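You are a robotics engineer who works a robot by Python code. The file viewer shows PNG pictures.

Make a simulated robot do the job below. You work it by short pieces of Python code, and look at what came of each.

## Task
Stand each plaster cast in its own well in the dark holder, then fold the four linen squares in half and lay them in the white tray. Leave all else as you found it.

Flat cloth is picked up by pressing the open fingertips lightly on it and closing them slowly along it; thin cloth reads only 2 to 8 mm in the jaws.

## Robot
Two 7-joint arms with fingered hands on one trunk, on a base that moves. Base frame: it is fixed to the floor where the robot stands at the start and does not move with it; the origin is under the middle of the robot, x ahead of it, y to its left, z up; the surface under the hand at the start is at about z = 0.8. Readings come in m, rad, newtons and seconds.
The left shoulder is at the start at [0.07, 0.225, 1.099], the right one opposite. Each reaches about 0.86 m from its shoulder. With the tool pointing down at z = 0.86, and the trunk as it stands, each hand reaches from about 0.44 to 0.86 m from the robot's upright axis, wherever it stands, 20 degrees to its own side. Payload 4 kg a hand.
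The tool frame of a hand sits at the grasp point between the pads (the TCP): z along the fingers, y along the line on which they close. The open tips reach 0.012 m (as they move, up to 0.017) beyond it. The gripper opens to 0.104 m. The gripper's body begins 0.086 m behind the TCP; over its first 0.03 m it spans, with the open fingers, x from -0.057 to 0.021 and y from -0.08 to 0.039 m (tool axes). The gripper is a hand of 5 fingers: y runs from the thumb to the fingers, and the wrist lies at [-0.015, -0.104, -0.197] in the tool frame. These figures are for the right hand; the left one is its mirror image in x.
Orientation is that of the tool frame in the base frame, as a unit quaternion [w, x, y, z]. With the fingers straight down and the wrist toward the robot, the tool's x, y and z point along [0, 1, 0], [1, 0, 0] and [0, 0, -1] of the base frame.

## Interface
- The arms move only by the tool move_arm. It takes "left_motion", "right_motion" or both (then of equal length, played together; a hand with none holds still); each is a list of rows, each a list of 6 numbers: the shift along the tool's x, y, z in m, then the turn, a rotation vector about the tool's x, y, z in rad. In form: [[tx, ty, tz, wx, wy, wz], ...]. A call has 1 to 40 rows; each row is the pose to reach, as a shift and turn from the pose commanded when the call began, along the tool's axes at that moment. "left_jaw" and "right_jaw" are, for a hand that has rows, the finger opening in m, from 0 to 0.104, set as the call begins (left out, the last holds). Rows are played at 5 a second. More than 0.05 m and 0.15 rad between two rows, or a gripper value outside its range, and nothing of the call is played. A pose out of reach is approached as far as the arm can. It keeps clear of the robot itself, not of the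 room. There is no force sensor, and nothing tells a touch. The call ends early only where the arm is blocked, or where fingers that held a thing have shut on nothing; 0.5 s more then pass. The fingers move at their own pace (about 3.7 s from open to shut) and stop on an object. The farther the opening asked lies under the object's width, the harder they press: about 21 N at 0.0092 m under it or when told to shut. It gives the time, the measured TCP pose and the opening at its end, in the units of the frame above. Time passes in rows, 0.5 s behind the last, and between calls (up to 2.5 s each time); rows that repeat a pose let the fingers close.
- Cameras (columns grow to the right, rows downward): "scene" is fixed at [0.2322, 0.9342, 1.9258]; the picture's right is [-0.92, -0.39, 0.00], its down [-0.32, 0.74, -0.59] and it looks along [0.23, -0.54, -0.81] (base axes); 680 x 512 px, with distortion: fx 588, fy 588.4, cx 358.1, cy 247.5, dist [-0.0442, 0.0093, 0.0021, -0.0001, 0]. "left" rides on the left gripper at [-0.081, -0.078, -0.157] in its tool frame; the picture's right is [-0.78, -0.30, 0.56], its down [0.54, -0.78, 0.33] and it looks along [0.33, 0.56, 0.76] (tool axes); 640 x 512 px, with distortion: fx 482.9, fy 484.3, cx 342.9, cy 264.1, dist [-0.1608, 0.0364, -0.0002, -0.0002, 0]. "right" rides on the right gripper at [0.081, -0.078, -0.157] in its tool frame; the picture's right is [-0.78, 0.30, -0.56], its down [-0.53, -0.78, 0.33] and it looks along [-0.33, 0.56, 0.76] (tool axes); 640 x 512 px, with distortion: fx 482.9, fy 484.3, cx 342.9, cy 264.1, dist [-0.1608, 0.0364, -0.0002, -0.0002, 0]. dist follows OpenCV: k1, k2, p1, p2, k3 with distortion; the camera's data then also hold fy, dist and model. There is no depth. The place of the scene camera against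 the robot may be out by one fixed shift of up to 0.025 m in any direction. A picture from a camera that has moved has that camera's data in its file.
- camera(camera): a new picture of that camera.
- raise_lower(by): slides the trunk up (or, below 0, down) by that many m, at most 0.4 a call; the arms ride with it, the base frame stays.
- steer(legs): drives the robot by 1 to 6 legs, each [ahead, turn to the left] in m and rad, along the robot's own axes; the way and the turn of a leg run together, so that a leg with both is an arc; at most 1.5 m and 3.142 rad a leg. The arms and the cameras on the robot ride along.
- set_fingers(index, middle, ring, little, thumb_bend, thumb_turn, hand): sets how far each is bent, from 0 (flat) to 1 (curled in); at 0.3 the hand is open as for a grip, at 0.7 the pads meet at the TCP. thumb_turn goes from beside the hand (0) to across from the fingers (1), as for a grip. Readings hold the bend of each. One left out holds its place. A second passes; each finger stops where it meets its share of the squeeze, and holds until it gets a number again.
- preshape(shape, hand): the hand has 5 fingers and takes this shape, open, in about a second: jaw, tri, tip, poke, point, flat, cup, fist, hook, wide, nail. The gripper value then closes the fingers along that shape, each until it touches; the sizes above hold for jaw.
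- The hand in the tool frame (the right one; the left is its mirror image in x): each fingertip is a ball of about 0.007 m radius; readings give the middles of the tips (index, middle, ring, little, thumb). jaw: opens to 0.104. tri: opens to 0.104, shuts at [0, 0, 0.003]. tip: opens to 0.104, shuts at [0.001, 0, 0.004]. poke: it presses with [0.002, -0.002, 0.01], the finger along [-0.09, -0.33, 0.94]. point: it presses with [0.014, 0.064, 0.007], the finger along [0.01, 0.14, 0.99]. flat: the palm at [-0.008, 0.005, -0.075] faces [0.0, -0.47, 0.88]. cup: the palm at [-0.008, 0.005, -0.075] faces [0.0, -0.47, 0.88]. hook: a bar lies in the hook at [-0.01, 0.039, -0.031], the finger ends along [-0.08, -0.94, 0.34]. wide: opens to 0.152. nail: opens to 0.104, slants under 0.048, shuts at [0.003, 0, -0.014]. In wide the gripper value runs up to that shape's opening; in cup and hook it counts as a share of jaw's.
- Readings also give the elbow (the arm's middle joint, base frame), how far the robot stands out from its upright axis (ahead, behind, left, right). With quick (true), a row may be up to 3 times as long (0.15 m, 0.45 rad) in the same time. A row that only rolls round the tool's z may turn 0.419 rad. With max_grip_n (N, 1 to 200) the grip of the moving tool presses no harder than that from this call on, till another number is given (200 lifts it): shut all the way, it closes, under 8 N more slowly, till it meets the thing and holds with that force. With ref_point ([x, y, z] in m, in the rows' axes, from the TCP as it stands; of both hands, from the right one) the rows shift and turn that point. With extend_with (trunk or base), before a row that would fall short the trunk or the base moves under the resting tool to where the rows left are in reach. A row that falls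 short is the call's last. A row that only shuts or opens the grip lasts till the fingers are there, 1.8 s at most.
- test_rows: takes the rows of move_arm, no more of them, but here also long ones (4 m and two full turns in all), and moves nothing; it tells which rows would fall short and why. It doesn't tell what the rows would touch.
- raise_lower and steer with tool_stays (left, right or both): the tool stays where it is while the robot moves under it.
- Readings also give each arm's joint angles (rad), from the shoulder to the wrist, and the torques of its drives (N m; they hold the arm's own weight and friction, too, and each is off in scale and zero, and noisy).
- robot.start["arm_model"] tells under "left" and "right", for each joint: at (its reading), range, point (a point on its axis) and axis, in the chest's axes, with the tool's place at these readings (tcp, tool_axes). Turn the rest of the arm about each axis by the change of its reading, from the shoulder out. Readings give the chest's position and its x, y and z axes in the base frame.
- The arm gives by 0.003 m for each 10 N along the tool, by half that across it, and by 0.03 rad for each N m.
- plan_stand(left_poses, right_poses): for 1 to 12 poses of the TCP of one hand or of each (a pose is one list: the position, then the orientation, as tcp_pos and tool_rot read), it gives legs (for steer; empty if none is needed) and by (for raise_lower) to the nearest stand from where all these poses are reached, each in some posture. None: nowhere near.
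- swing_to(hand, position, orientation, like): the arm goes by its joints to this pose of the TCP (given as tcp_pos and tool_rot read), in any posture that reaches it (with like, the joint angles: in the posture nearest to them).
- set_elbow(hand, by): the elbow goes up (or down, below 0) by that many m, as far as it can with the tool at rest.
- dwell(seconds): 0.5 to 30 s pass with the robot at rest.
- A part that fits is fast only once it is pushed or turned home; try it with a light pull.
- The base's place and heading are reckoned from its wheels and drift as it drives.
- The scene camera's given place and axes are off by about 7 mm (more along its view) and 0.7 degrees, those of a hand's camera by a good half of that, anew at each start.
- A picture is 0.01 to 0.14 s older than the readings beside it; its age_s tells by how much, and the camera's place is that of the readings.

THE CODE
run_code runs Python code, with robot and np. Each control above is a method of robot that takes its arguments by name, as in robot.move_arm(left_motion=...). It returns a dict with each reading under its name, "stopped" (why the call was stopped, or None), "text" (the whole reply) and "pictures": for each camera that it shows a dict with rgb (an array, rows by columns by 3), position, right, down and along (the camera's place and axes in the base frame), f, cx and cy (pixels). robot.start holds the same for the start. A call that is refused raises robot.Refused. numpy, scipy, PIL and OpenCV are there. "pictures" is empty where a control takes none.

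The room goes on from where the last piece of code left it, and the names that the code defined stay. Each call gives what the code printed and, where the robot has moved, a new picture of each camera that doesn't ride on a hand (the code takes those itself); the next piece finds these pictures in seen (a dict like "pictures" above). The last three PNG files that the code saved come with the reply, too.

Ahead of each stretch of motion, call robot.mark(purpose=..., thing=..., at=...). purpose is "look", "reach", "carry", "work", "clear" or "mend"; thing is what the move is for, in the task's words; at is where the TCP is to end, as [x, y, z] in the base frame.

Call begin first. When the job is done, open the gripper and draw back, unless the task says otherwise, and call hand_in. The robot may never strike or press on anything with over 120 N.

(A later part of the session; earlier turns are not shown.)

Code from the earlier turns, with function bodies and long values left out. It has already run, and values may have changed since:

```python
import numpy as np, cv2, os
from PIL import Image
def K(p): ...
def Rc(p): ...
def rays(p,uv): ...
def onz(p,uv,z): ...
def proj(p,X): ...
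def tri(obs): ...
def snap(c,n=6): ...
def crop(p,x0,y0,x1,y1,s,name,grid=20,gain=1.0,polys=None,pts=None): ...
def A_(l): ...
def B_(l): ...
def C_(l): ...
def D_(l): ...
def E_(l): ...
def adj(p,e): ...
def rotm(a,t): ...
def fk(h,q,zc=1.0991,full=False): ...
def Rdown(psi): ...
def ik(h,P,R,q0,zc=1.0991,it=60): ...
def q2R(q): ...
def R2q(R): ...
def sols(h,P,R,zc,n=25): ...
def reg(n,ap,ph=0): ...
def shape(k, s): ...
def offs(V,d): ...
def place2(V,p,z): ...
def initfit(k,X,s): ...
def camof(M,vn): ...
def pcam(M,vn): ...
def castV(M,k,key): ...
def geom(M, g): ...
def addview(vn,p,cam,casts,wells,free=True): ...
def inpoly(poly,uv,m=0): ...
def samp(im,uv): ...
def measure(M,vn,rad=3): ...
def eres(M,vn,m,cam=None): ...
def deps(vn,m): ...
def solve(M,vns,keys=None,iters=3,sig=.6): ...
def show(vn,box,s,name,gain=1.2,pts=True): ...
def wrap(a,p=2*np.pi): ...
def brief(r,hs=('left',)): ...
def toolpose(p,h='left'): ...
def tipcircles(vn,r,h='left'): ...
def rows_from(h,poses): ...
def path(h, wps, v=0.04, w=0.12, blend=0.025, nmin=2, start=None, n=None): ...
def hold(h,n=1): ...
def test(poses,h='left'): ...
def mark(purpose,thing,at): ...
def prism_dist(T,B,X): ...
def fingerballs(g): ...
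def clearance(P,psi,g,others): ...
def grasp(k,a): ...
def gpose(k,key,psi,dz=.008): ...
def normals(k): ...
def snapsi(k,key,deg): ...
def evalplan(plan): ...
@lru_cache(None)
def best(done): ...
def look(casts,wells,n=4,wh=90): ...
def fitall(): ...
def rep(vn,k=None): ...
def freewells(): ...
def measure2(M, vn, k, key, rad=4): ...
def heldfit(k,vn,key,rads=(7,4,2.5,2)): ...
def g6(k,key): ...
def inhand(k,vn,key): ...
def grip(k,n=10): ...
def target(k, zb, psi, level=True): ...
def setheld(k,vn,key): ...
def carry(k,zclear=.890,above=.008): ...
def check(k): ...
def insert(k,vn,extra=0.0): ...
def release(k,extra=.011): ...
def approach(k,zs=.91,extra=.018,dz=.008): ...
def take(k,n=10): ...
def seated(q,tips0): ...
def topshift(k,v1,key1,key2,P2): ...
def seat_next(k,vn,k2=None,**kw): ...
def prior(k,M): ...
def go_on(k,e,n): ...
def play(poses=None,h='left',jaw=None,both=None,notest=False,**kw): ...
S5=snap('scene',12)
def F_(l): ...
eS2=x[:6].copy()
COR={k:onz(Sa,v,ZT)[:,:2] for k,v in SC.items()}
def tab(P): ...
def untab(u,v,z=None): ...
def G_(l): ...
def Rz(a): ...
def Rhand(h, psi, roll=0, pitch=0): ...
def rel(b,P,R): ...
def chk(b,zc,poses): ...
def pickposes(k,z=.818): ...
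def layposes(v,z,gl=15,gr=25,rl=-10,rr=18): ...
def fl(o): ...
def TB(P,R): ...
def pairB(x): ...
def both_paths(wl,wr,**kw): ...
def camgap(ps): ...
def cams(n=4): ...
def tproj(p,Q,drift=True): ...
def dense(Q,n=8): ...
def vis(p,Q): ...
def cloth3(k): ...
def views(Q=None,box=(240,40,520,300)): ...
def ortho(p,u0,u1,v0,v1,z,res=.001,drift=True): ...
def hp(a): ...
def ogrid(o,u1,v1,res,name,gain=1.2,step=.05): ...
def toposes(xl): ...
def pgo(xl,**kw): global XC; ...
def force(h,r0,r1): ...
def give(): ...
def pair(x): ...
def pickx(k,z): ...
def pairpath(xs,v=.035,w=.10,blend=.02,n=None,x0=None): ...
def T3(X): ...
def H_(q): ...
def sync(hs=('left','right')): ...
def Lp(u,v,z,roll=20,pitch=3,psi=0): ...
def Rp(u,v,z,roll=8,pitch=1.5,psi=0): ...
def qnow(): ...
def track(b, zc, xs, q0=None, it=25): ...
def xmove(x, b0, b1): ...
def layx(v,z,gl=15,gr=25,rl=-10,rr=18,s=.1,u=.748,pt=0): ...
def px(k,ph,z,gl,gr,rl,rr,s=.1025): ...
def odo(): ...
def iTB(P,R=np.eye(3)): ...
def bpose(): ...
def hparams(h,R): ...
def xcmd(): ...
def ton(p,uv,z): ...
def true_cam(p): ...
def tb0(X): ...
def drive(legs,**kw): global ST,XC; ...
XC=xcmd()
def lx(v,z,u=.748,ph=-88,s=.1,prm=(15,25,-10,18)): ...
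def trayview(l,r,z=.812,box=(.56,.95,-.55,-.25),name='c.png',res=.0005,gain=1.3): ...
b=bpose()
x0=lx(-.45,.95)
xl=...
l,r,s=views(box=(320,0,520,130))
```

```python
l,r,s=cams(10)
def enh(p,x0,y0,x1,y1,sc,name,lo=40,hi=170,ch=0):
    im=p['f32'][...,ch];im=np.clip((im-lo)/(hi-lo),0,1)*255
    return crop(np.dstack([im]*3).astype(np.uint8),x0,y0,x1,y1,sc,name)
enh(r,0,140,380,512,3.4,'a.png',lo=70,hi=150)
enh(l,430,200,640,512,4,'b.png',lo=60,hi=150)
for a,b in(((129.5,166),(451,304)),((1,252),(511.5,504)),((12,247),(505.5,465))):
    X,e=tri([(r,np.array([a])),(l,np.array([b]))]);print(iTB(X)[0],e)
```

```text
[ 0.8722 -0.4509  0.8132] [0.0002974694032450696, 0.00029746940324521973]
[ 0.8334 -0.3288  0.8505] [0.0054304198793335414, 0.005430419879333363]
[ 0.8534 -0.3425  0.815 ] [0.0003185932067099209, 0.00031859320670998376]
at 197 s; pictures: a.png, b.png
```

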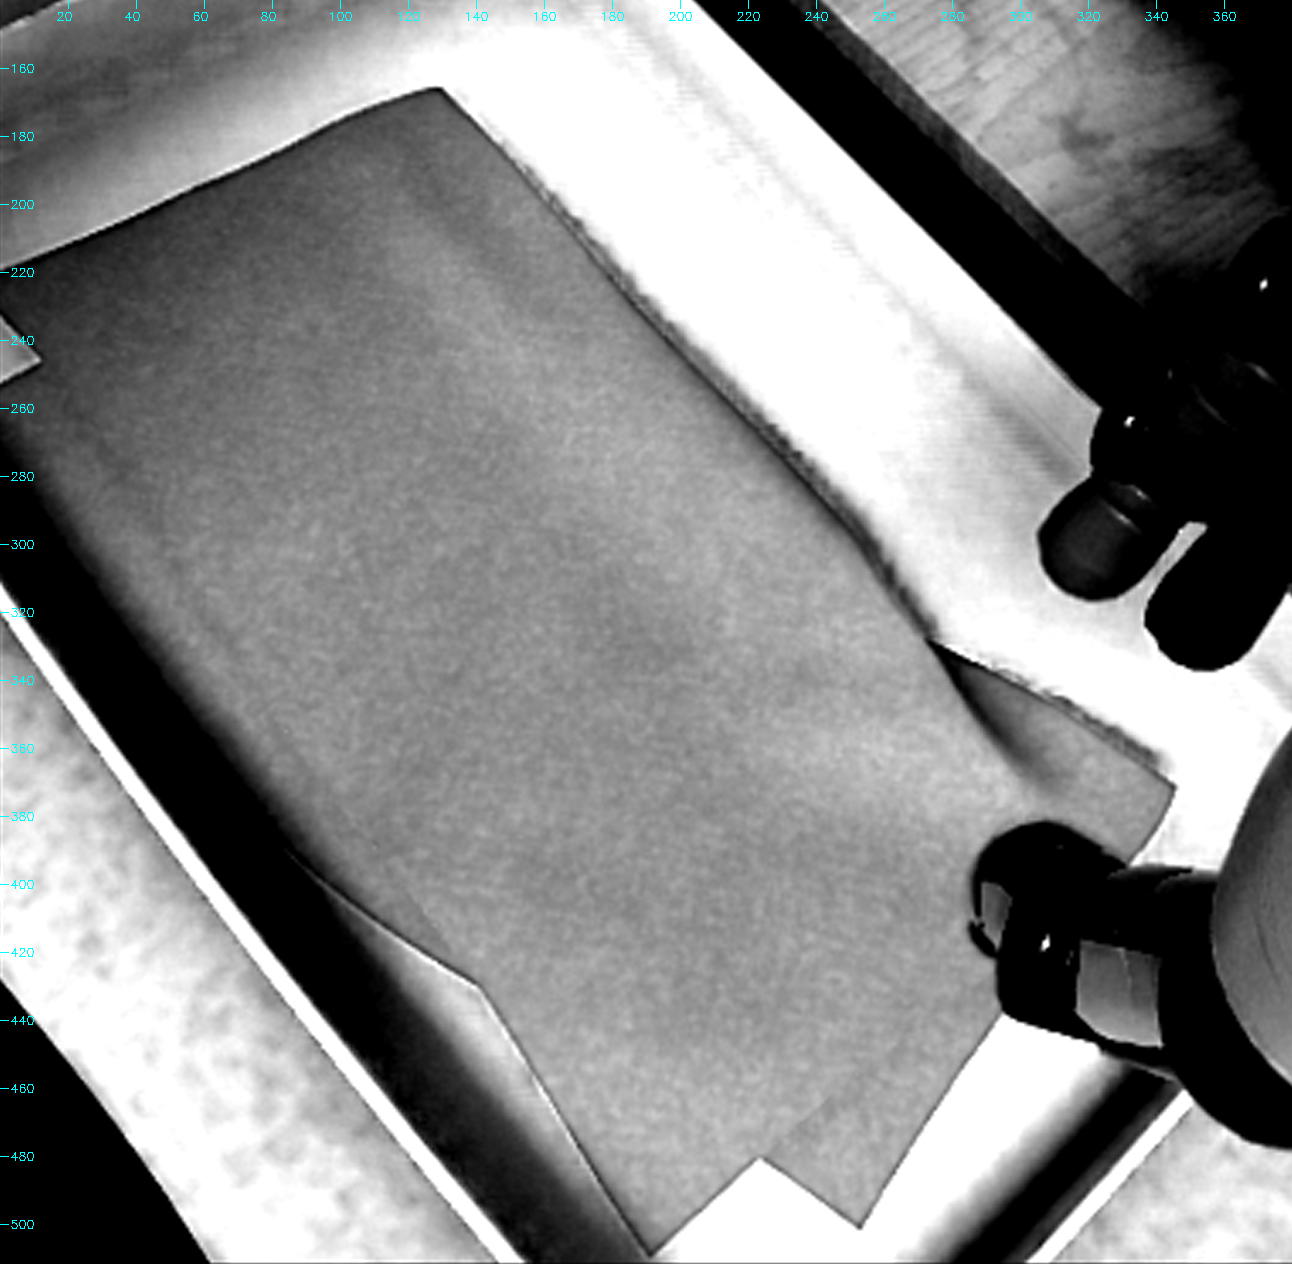

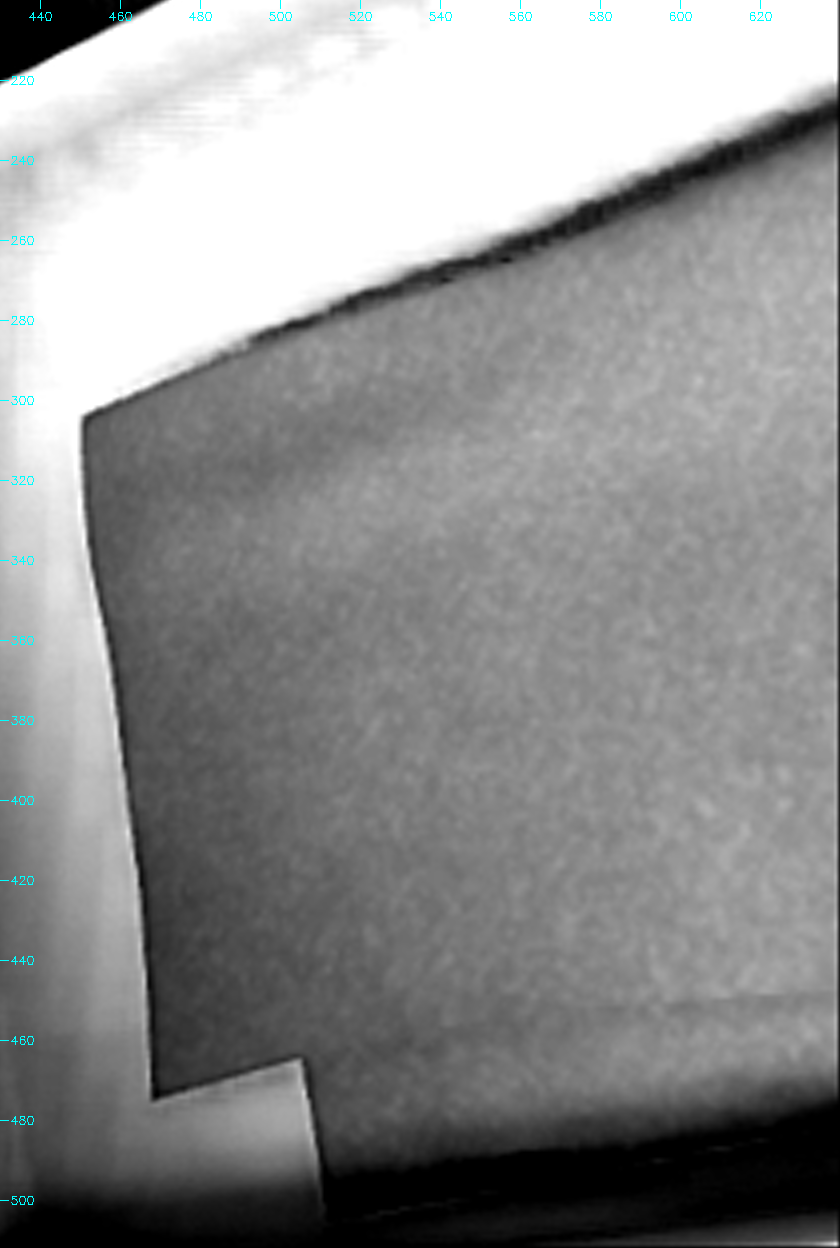

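```python
CT={k:np.array([tb0([*c,0])[:2] for c in COR[k]]) for k in COR};print(CT)
def extent(tp):
    out={}
    for h,ps in tp.items():
        sg=1 if h=='left' else -1
        K=np.array([[x*sg,y,z] for x,y,z in[(0,.05,.01),(0,-.05,.01),(.058,.045,-.05),(.058,.03,-.1),(.058,-.05,-.12),(-.015,.07,-.04),(.045,.06,-.05),(-.1,-.09,-.16),(.06,-.1,-.2),(-.024,-.068,-.08)]])
        A=np.array([[iTB(P+R@k)[0] for k in K] for P,R in ps]);out[h]=(A.min((0,1)).round(3),A.max((0,1)).round(3))
    return out
c=CT['black'];Lm=c[3]+(c[0]-c[3])*5/9;Rm=c[2]+(c[1]-c[2])*5/9;print(Lm,Rm)
o=ortho(S5 if 'f32' in S5 else s,.52,.86,-.32,.02,.805,res=.0005,drift=False);ogrid(o,.86,.02,.0005,'a.png',gain=1.6,step=.025)
def bx(z,prm=(-8,-8,20,12)):return np.array([.7055,-.150,z,0,.098,*prm,0.])
mid=(XC+bx(.95))/2;mid[0]-=.025
xl=pairpath([mid,bx(.90),bx(.835)],v=.04,w=.13,blend=.03)
tp=toposes(xl);print(len(xl),camgap(tp).min(),extent(tp))
tp2=toposes(xl+[bx(.81)])
print(robot.test_rows(**{h+'_motion':rows_from(h,tp2[h]) for h in tp2})['text'])
```

```text
{'red': array([[0.8113, 0.249 ],
       [0.8118, 0.0028],
       [0.5626, 0.005 ],
       [0.5612, 0.2481]]), 'black': array([[ 0.8164, -0.0271],
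       [ 0.8165, -0.2706],
       [ 0.5663, -0.2696],
       [ 0.5652, -0.0218]]), 'blue': array([[ 0.5182, -0.0334],
       [ 0.5185, -0.2775],
       [ 0.2683, -0.2758],
       [ 0.2666, -0.0297]]), 'yellow': array([[ 0.5109,  0.2428],
       [ 0.5126, -0.0057],
       [ 0.2631, -0.0019],
       [ 0.2601,  0.2422]])}
[ 0.7048 -0.0247] [ 0.7053 -0.2702]
14 0.046 {'left': (array([ 0.611, -0.458,  0.826]), array([0.9  , 0.085, 1.167])), 'right': (array([ 0.477, -0.481,  0.825]), array([ 0.776, -0.172,  1.143]))}
every row is in reach
left fingertips at the last pose, as now bent (base frame): [[0.717, -0.163, 0.806], [0.703, -0.131, 0.85], [0.704, -0.113, 0.853], [0.707, -0.1, 0.855], [0.678, -0.15, 0.807]]
right fingertips at the last pose, as now bent (base frame): [[0.689, -0.349, 0.808], [0.684, -0.365, 0.804], [0.649, -0.384, 0.858], [0.645, -0.396, 0.862], [0.647, -0.345, 0.807]]
at 197 s; pictures: scene, a.png
```

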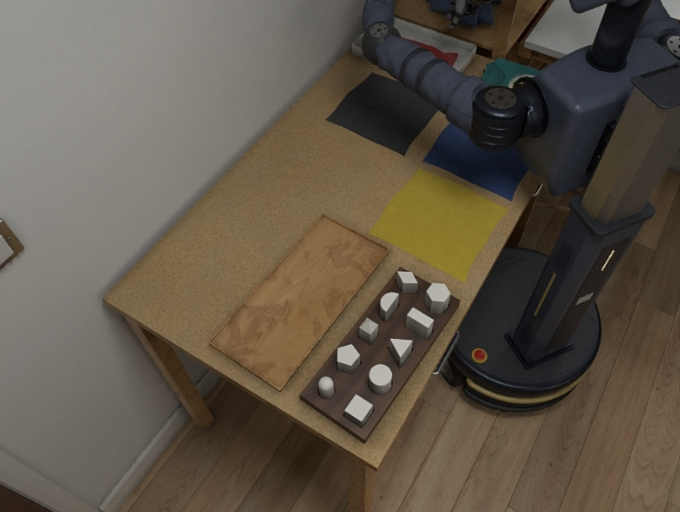

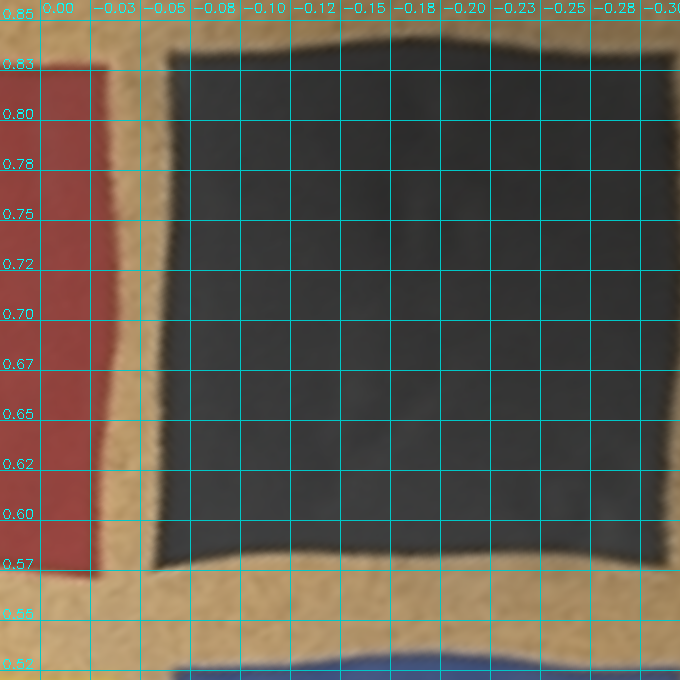

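```python
for prm in((-10,0,24,-8),(-10,-5,24,-10),(-8,0,22,-6)):
    xe=np.array([.7055,-.1495,.81,0,.0975,*prm,0.])
    def bz(z):x=xe.copy();x[2]=z;return x
    mid=(XC+bz(.95))/2;mid[0]-=.025
    xl=pairpath([mid,bz(.90),bz(.835)],v=.04,w=.13,blend=.03)
    o,q=track(bpose(),1.0985,xl+[xe],it=25)
    tp=toposes(xl+[xe]);print(prm,len(xl),camgap(tp),'L',min(r_['left'][0] for r_ in o).round(2),'R',min(r_['right'][0] for r_ in o).round(2),q)
    print(robot.test_rows(**{h+'_motion':rows_from(h,tp[h]) for h in tp})['text'][:40],extent(tp))
```

```text
(-10, 0, 24, -8) 14 [0.047 0.043 0.039 0.037 0.036 0.036 0.037 0.039 0.042 0.046 0.051 0.053 0.053 0.053 0.053] L 0.21 R 0.24 {'left': array([ 1.0354,  1.6339, -1.4838,  2.2379,  0.6514, -0.6392,  1.6216]), 'right': array([ 1.566 , -0.1642, -1.8626,  1.2749, -2.1508,  1.0251, -2.0605])}
every row is in reach
left fingertips at {'left': (array([ 0.612, -0.457,  0.801]), array([0.9  , 0.099, 1.167])), 'right': (array([ 0.488, -0.481,  0.8  ]), array([ 0.776, -0.126,  1.147]))}
(-10, -5, 24, -10) 14 [0.047 0.041 0.037 0.033 0.03  0.029 0.028 0.03  0.032 0.036 0.041 0.044 0.044 0.044 0.044] L 0.21 R 0.19 {'left': array([ 1.0354,  1.6339, -1.4838,  2.2379,  0.6514, -0.6392,  1.6216]), 'right': array([ 1.5628, -0.2066, -1.8639,  1.2447, -2.1723,  1.1109, -1.9907])}
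every row is in reach
left fingertips at {'left': (array([ 0.612, -0.457,  0.801]), array([0.9  , 0.099, 1.167])), 'right': (array([ 0.488, -0.481,  0.8  ]), array([ 0.777, -0.113,  1.149]))}
(-8, 0, 22, -6) 14 [0.047 0.043 0.039 0.037 0.035 0.034 0.035 0.036 0.039 0.042 0.046 0.048 0.048 0.048 0.048] L 0.2 R 0.25 {'left': array([ 1.0432,  1.6157, -1.4781,  2.2584,  0.6253, -0.7252,  1.6604]), 'right': array([ 1.563 , -0.1469, -1.8569,  1.282 , -2.1387,  0.999 , -2.0586])}
every row is in reach
left fingertips at {'left': (array([ 0.612, -0.457,  0.801]), array([0.9  , 0.091, 1.167])), 'right': (array([ 0.487, -0.481,  0.8  ]), array([ 0.776, -0.131,  1.146]))}
at 197 s; pictures: scene
```

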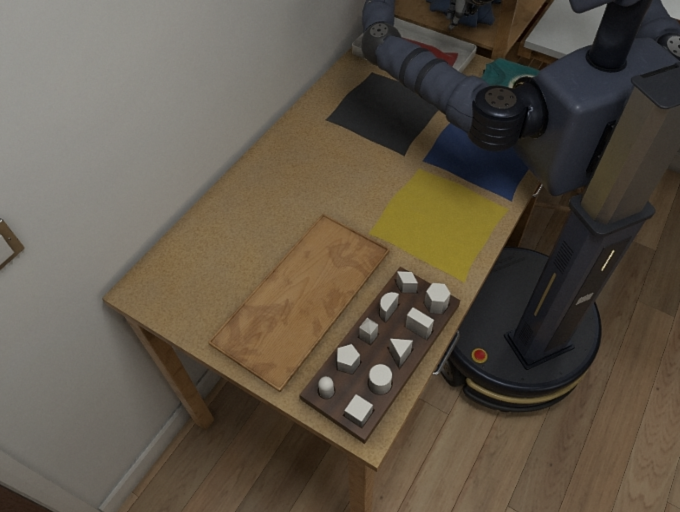

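```python
xe=np.array([.7055,-.1495,.81,0,.0975,-8,0,24,-6,0.])
def bz(z):x=xe.copy();x[2]=z;return x
mid=(XC+bz(.95))/2;mid[0]-=.025
xl=pairpath([mid,bz(.90),bz(.83)],v=.04,w=.13,blend=.03)
mark('reach','black linen square',pairB(xe)['right'][0])
ST=robot.preshape(shape='tip',hand='right');print(ST['right_shape'],ST['right_finger_gap'],ST['stopped'])
pgo(xl,jaw=.058);give()
l,r,s=views(box=(300,30,500,200))
trayview(l,r,.805,(.55,.85,-.35,.05),res=.0005,gain=1.6)
```

```text
tip 0.0998 None
t 200.9 left [0.6989, -0.1556, 0.8292] psi -16.9 z [-0.119 -0.39  -0.913] gap 0.058 q [ 1.15  1.65 -1.53  2.27  0.71 -0.7   1.61] chest 1.0985 STOP: None
    tips [[-0.0004, 0.0362, 0.0033], [0.0093, -0.0028, -0.0461], [0.0002, -0.0366, 0.0033]] tq [5.65, 3.88, 7.36, 3.38, -0.66, 0.43, 0.11]
t 200.9 right [0.6668, -0.3505, 0.8299] psi -9.0 z [-0.011 -0.107 -0.994] gap 0.0566 q [ 1.42 -0.1  -1.61  1.31 -2.3   1.18 -2.19] chest 1.0985 STOP: None
    tips [[0.0004, 0.0357, 0.0045], [-0.009, -0.0042, -0.0466], [0.0004, -0.0367, 0.0024]] tq [17.46, -0.71, 6.91, 0.17, -0.66, -0.47, 0.09]
left give mm [ 1.9393  0.9221 -0.8   ] tip z [0.8263 0.8675 0.8261]
right give mm [ 0.0078 -1.3257 -0.1   ] tip z [0.8256 0.8772 0.8273]
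at 201 s; pictures: scene, a.png, b.png, c.png
```

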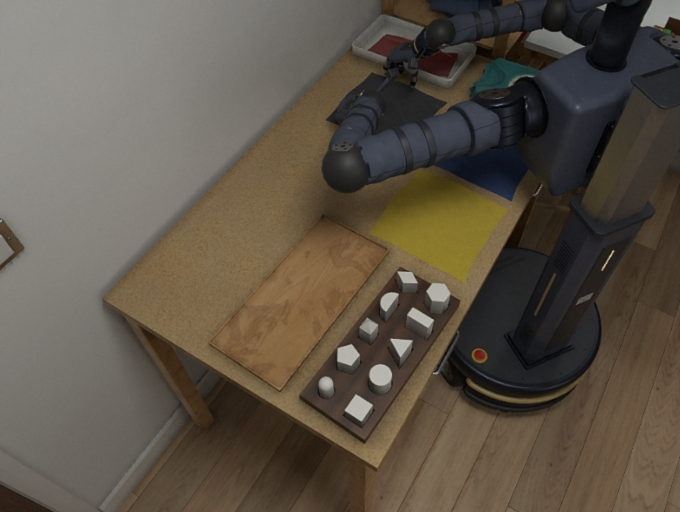

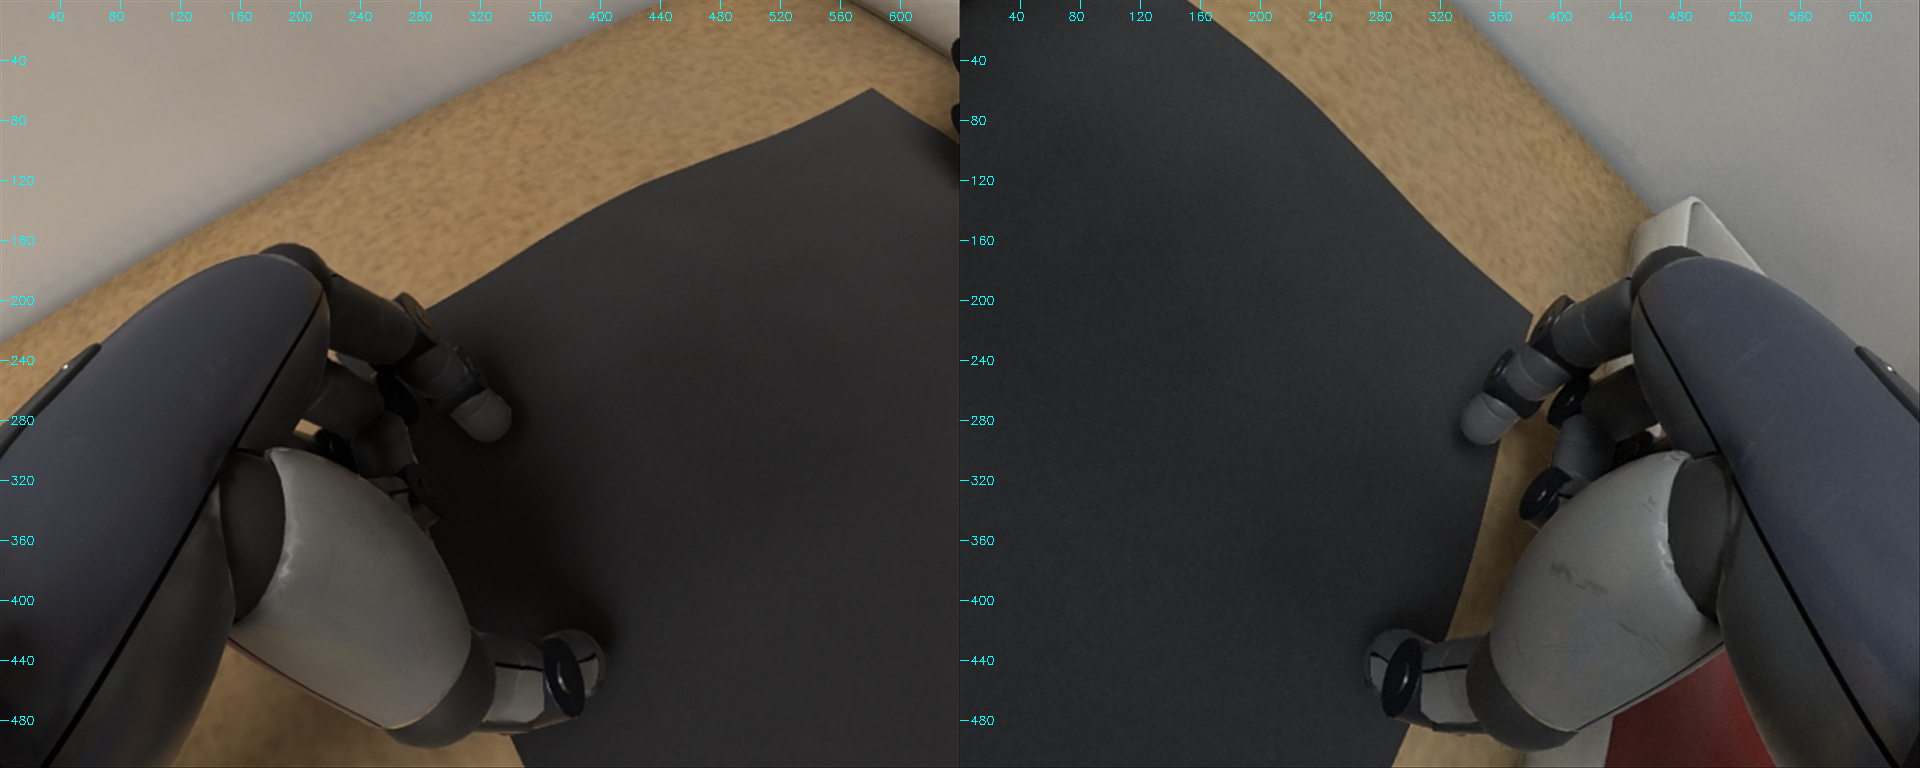

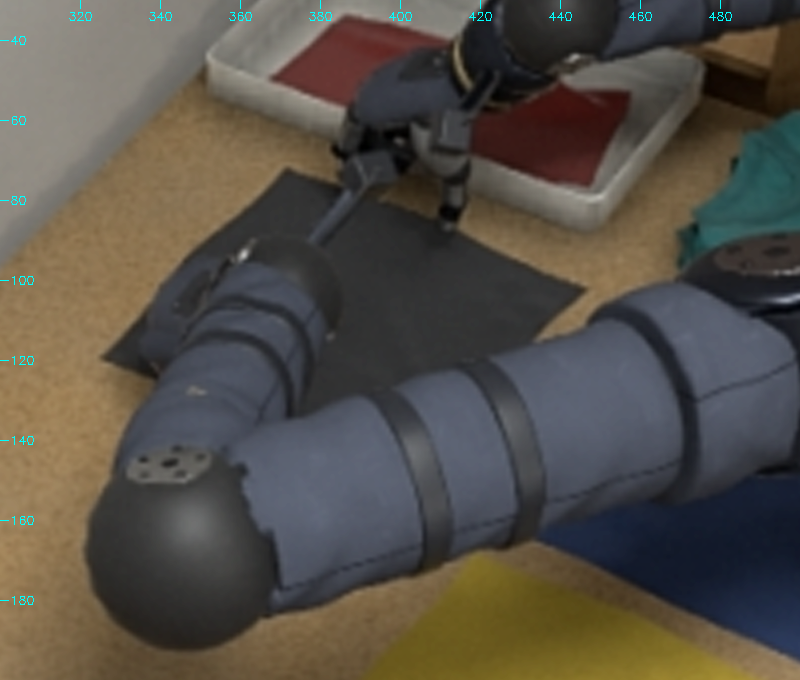

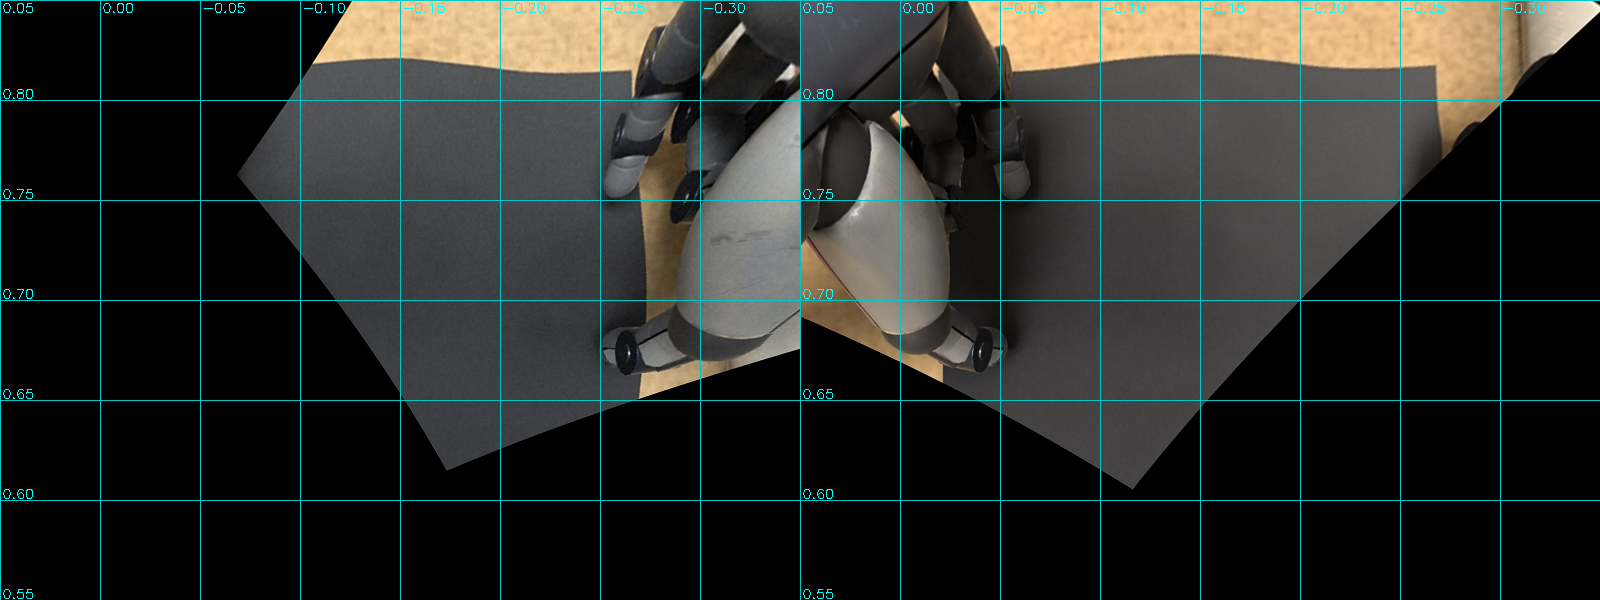

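```python
print(ST['t'],XC)
def handposes(x,pl=0,pr=0):
    xl_=np.array(x,float);xr_=xl_.copy();xl_[9]=pl;xr_[9]=pr
    return {'left':pairB(xl_)['left'],'right':pairB(xr_)['right']}
xe=np.array([.7045,-.148,.81,0,.0975,-8,0,24,-6,0.])
PP=handposes(xe,0,1.2)
def up(P,dz):return (P[0]+[0,0,dz],P[1])
mark('reach','black linen square',PP['right'][0])
play(both={h:[up(PP[h],d) for d in(.012,.005,.0015,0)] for h in PP});give();XC=xe.copy()
```

```text
200.9 [ 0.7055 -0.1495  0.83    0.      0.0975 -8.      0.     24.     -6.      0.    ]
t 201.9 left [0.6976, -0.1529, 0.812] psi -17.0 z [-0.118 -0.389 -0.913] gap 0.058 q [ 1.12  1.64 -1.57  2.25  0.63 -0.67  1.66] chest 1.0987 STOP: None
    tips [[-0.0004, 0.0362, 0.0033], [0.0093, -0.0028, -0.0461], [0.0002, -0.0366, 0.0033]] tq [4.09, 3.24, 5.32, 3.23, -0.33, 0.29, 0.07]
t 201.9 right [0.6657, -0.3481, 0.8125] psi -9.0 z [ 0.007 -0.11  -0.994] gap 0.0561 q [ 1.39 -0.1  -1.64  1.32 -2.34  1.14 -2.15] chest 1.0987 STOP: None
    tips [[0.0004, 0.0357, 0.0045], [-0.009, -0.0042, -0.0466], [0.0006, -0.0362, 0.0031]] tq [14.81, -2.09, 5.82, -0.29, -0.25, -0.13, -0.13]
left give mm [1.3951 1.9854 2.    ] tip z [0.8092 0.8503 0.8089]
right give mm [-0.3363 -0.5624  2.5   ] tip z [0.8088 0.8597 0.8085]
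at 202 s; pictures: scene
```

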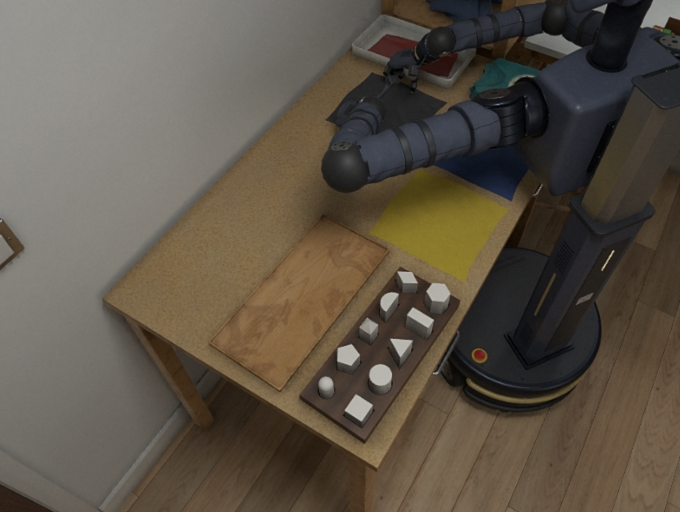

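```python
mark('work','black linen square',PP['right'][0])
try:
    play(both={h:[PP[h]]*3 for h in PP},jaw=0,max_grip_n=7)
except RuntimeError as e:print(e)
give()
l,r,s=cams()
def pinchview(l,r,gain=2.2):
    a=crop(l,240,120,640,512,2.4,'a.png',gain=gain);b=crop(r,40,120,440,512,2.4,'a.png',gain=gain);Image.fromarray(np.hstack([a,b])).save('a.png')
pinchview(l,r)
```

```text
t 207.8 left [0.6948, -0.1532, 0.8133] psi -17.1 z [-0.121 -0.389 -0.913] gap 0.0 q [ 1.12  1.64 -1.56  2.26  0.64 -0.67  1.66] chest 1.0985 STOP: None
    tips [[-0.0031, -0.0013, 0.0024], [0.0076, -0.0034, -0.0521], [-0.0004, -0.0101, 0.0046]] tq [5.08, 4.42, 5.6, 1.14, -0.91, -0.12, 0.05]
t 207.8 right [0.6637, -0.3468, 0.8138] psi -8.9 z [ 0.007 -0.107 -0.994] gap 0.0 q [ 1.4  -0.1  -1.64  1.32 -2.34  1.15 -2.15] chest 1.0985 STOP: None
    tips [[0.0024, 0.0018, 0.0024], [-0.009, -0.0042, -0.0466], [-0.0012, -0.0103, 0.0055]] tq [15.16, -0.68, 4.81, -1.45, -0.99, -0.36, -0.04]
left give mm [-1.4049  1.6854  3.3   ] tip z [0.8124 0.8578 0.8093]
right give mm [-2.3363  0.7376  3.8   ] tip z [0.8112 0.861  0.8082]
at 213 s; pictures: scene, a.png
```

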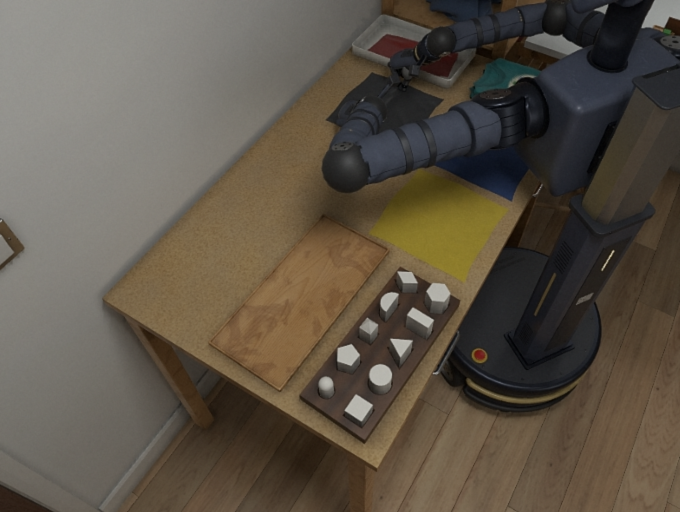

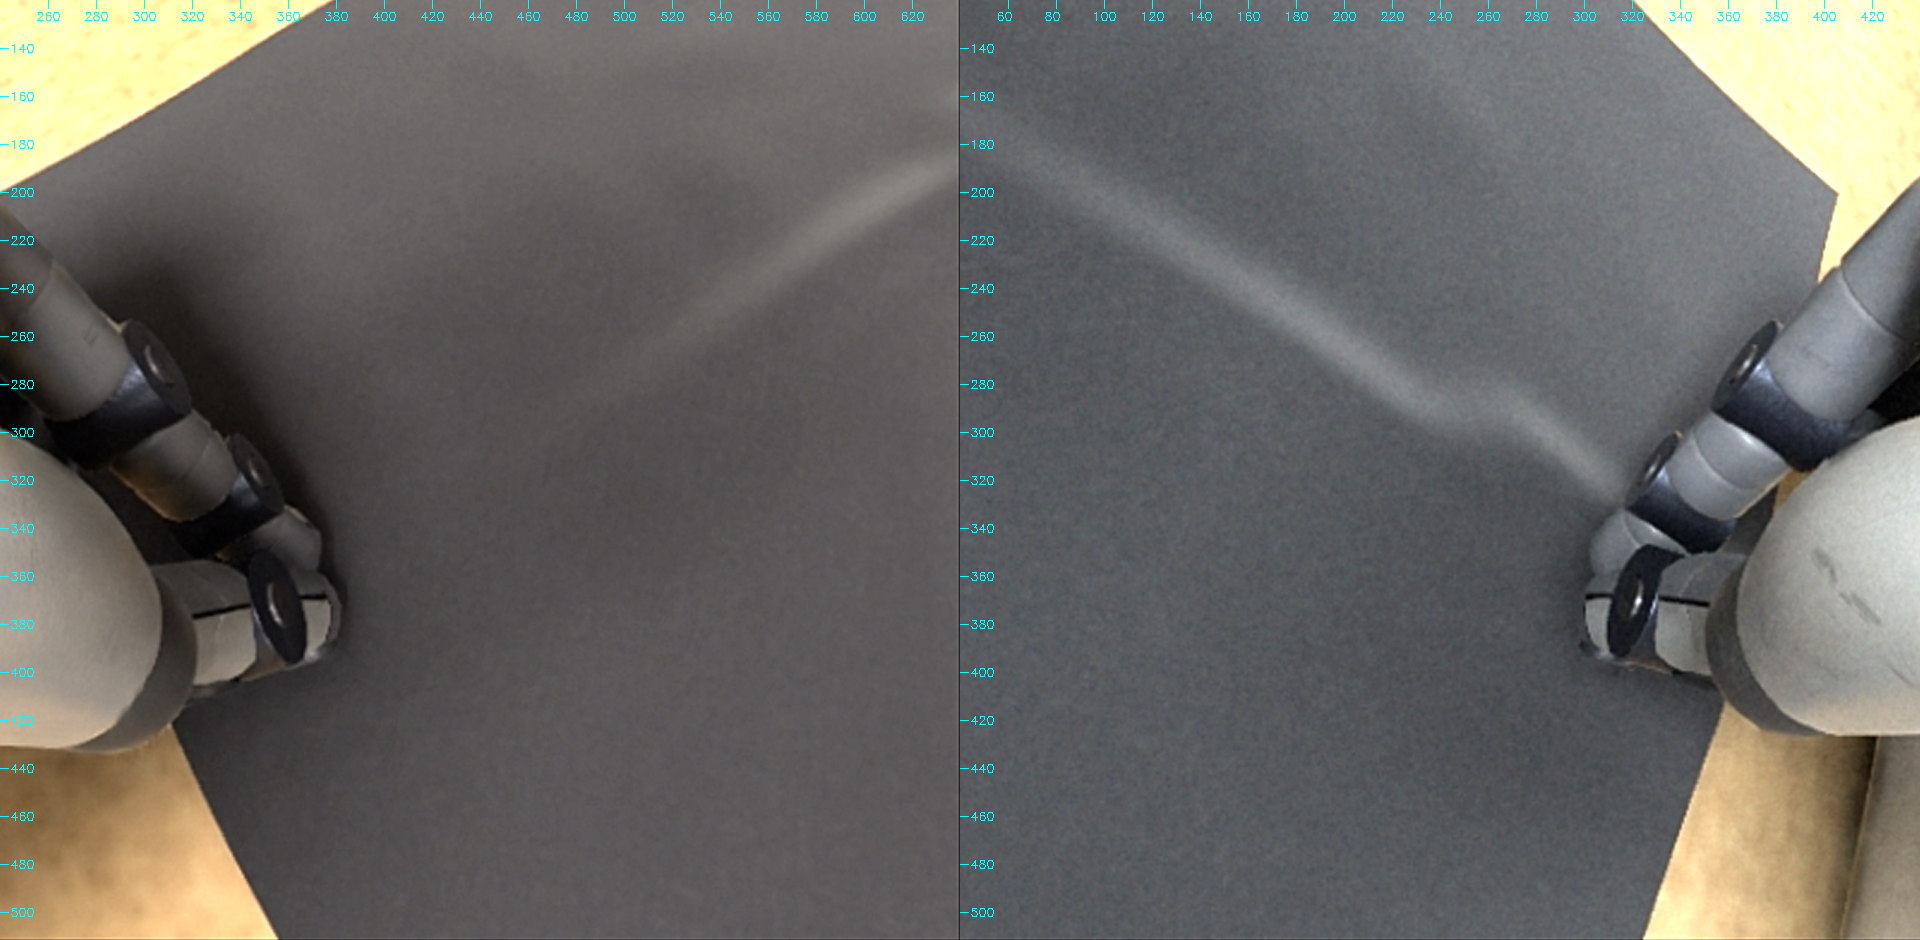

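```python
trayview(l,r,.805,(.55,.87,-.35,.05),res=.0005,gain=2.0)
o=ortho(s,.52,.9,-.32,.02,.805,res=.0005,drift=False);o2=ortho(adj(S5,eS2),.52,.9,-.32,.02,.805,res=.0005,drift=False)
a=ogrid(o,.9,.02,.0005,'a.png',gain=1.6,step=.05);b=ogrid(o2,.9,.02,.0005,'a.png',gain=1.6,step=.05);Image.fromarray(np.hstack([a,b])).save('a.png')
print(ST['left_bend'],ST['right_bend'])
```

```text
[0.71, 0.96, 0.98, 0.99, 0.7, 1.0] [0.71, 0.93, 0.95, 0.96, 0.7, 1.0]
at 213 s; pictures: c.png, a.png
```

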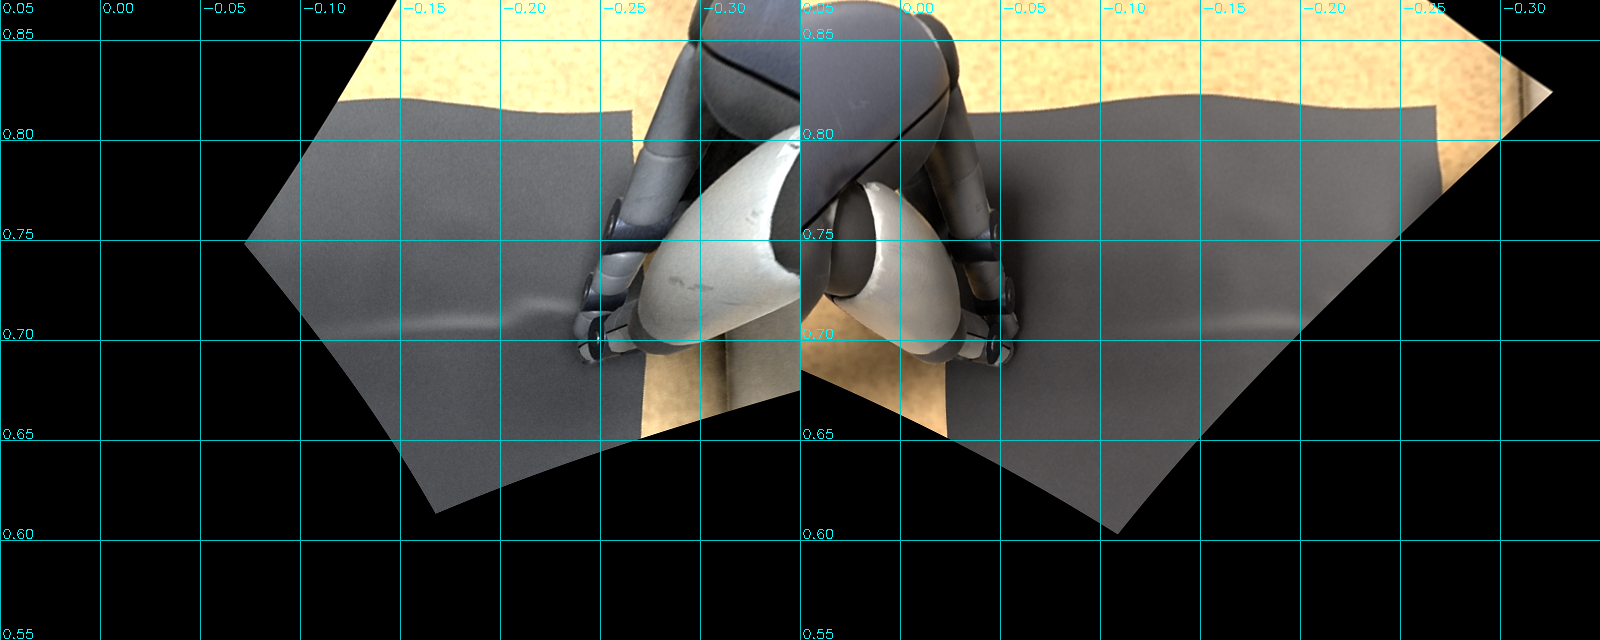

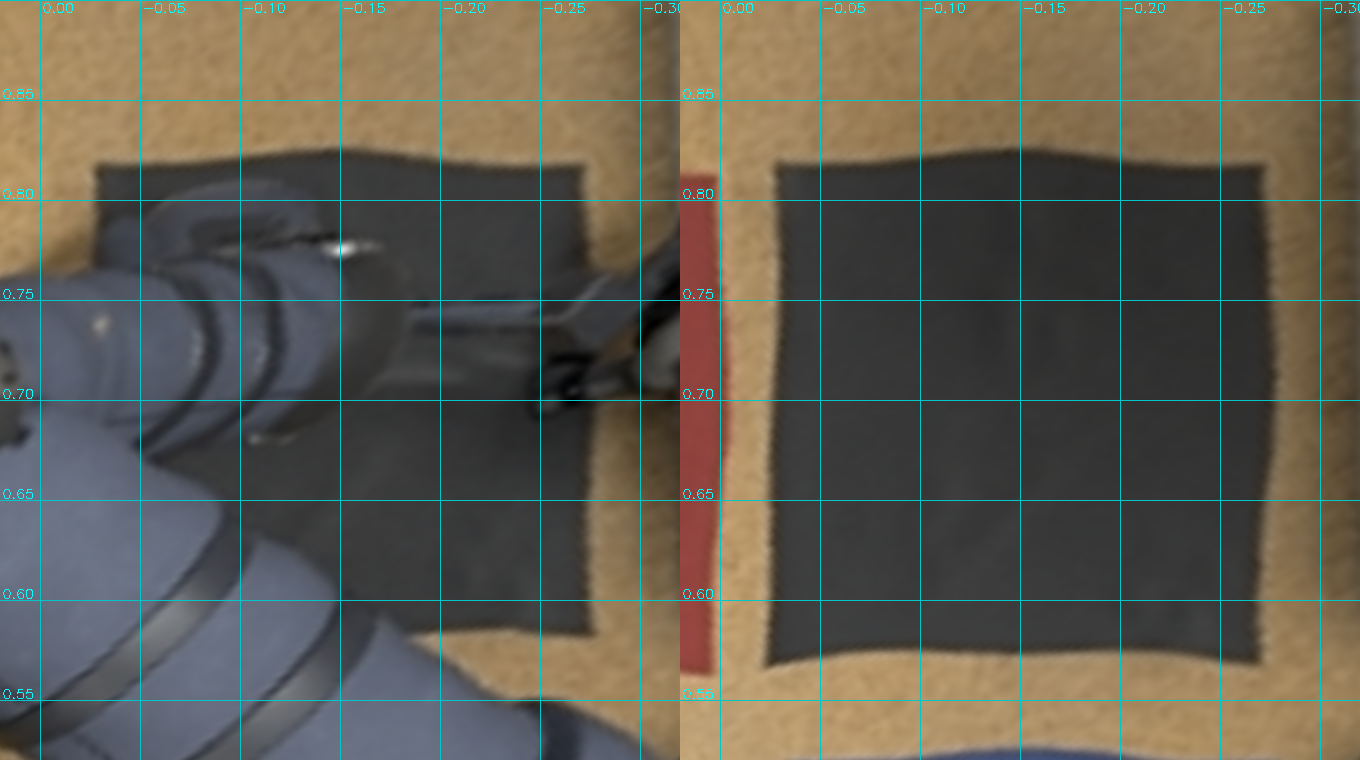

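```python
mark('mend','black linen square',up(PP['right'],.014)[0])
try:
    play(both={h:[up(PP[h],d) for d in(.009,.014,.014)] for h in PP},jaw=.06,max_grip_n=12)
except RuntimeError as e:print(e)
give()
l,r,s=cams(8)
pinchview(l,r)
trayview(l,r,.805,(.55,.87,-.35,.05),res=.0005,gain=2.2)
```

```text
t 214.6 left [0.6975, -0.1537, 0.8237] psi -17.0 z [-0.121 -0.389 -0.913] gap 0.0583 q [ 1.13  1.65 -1.54  2.27  0.68 -0.7   1.62] chest 1.0984 STOP: None
    tips [[-0.0002, 0.0372, 0.0035], [0.0087, -0.004, -0.0478], [0.0003, -0.0388, 0.0031]] tq [5.3, 4.42, 7.1, 3.12, -0.66, 0.67, 0.11]
t 214.6 right [0.6666, -0.3485, 0.8238] psi -8.9 z [ 0.011 -0.114 -0.993] gap 0.059 q [ 1.41 -0.1  -1.63  1.33 -2.33  1.16 -2.15] chest 1.0984 STOP: None
    tips [[-0.0004, 0.0369, 0.0041], [-0.0096, -0.0033, -0.048], [0.0001, -0.0381, 0.0024]] tq [16.56, -1.29, 7.16, 0.64, -0.72, -0.37, -0.05]
left give mm [ 1.2951  1.1854 -0.3   ] tip z [0.8205 0.8638 0.8208]
right give mm [ 0.5637 -0.9624 -0.2   ] tip z [0.8208 0.8725 0.8203]
at 215 s; pictures: scene, a.png, c.png
```

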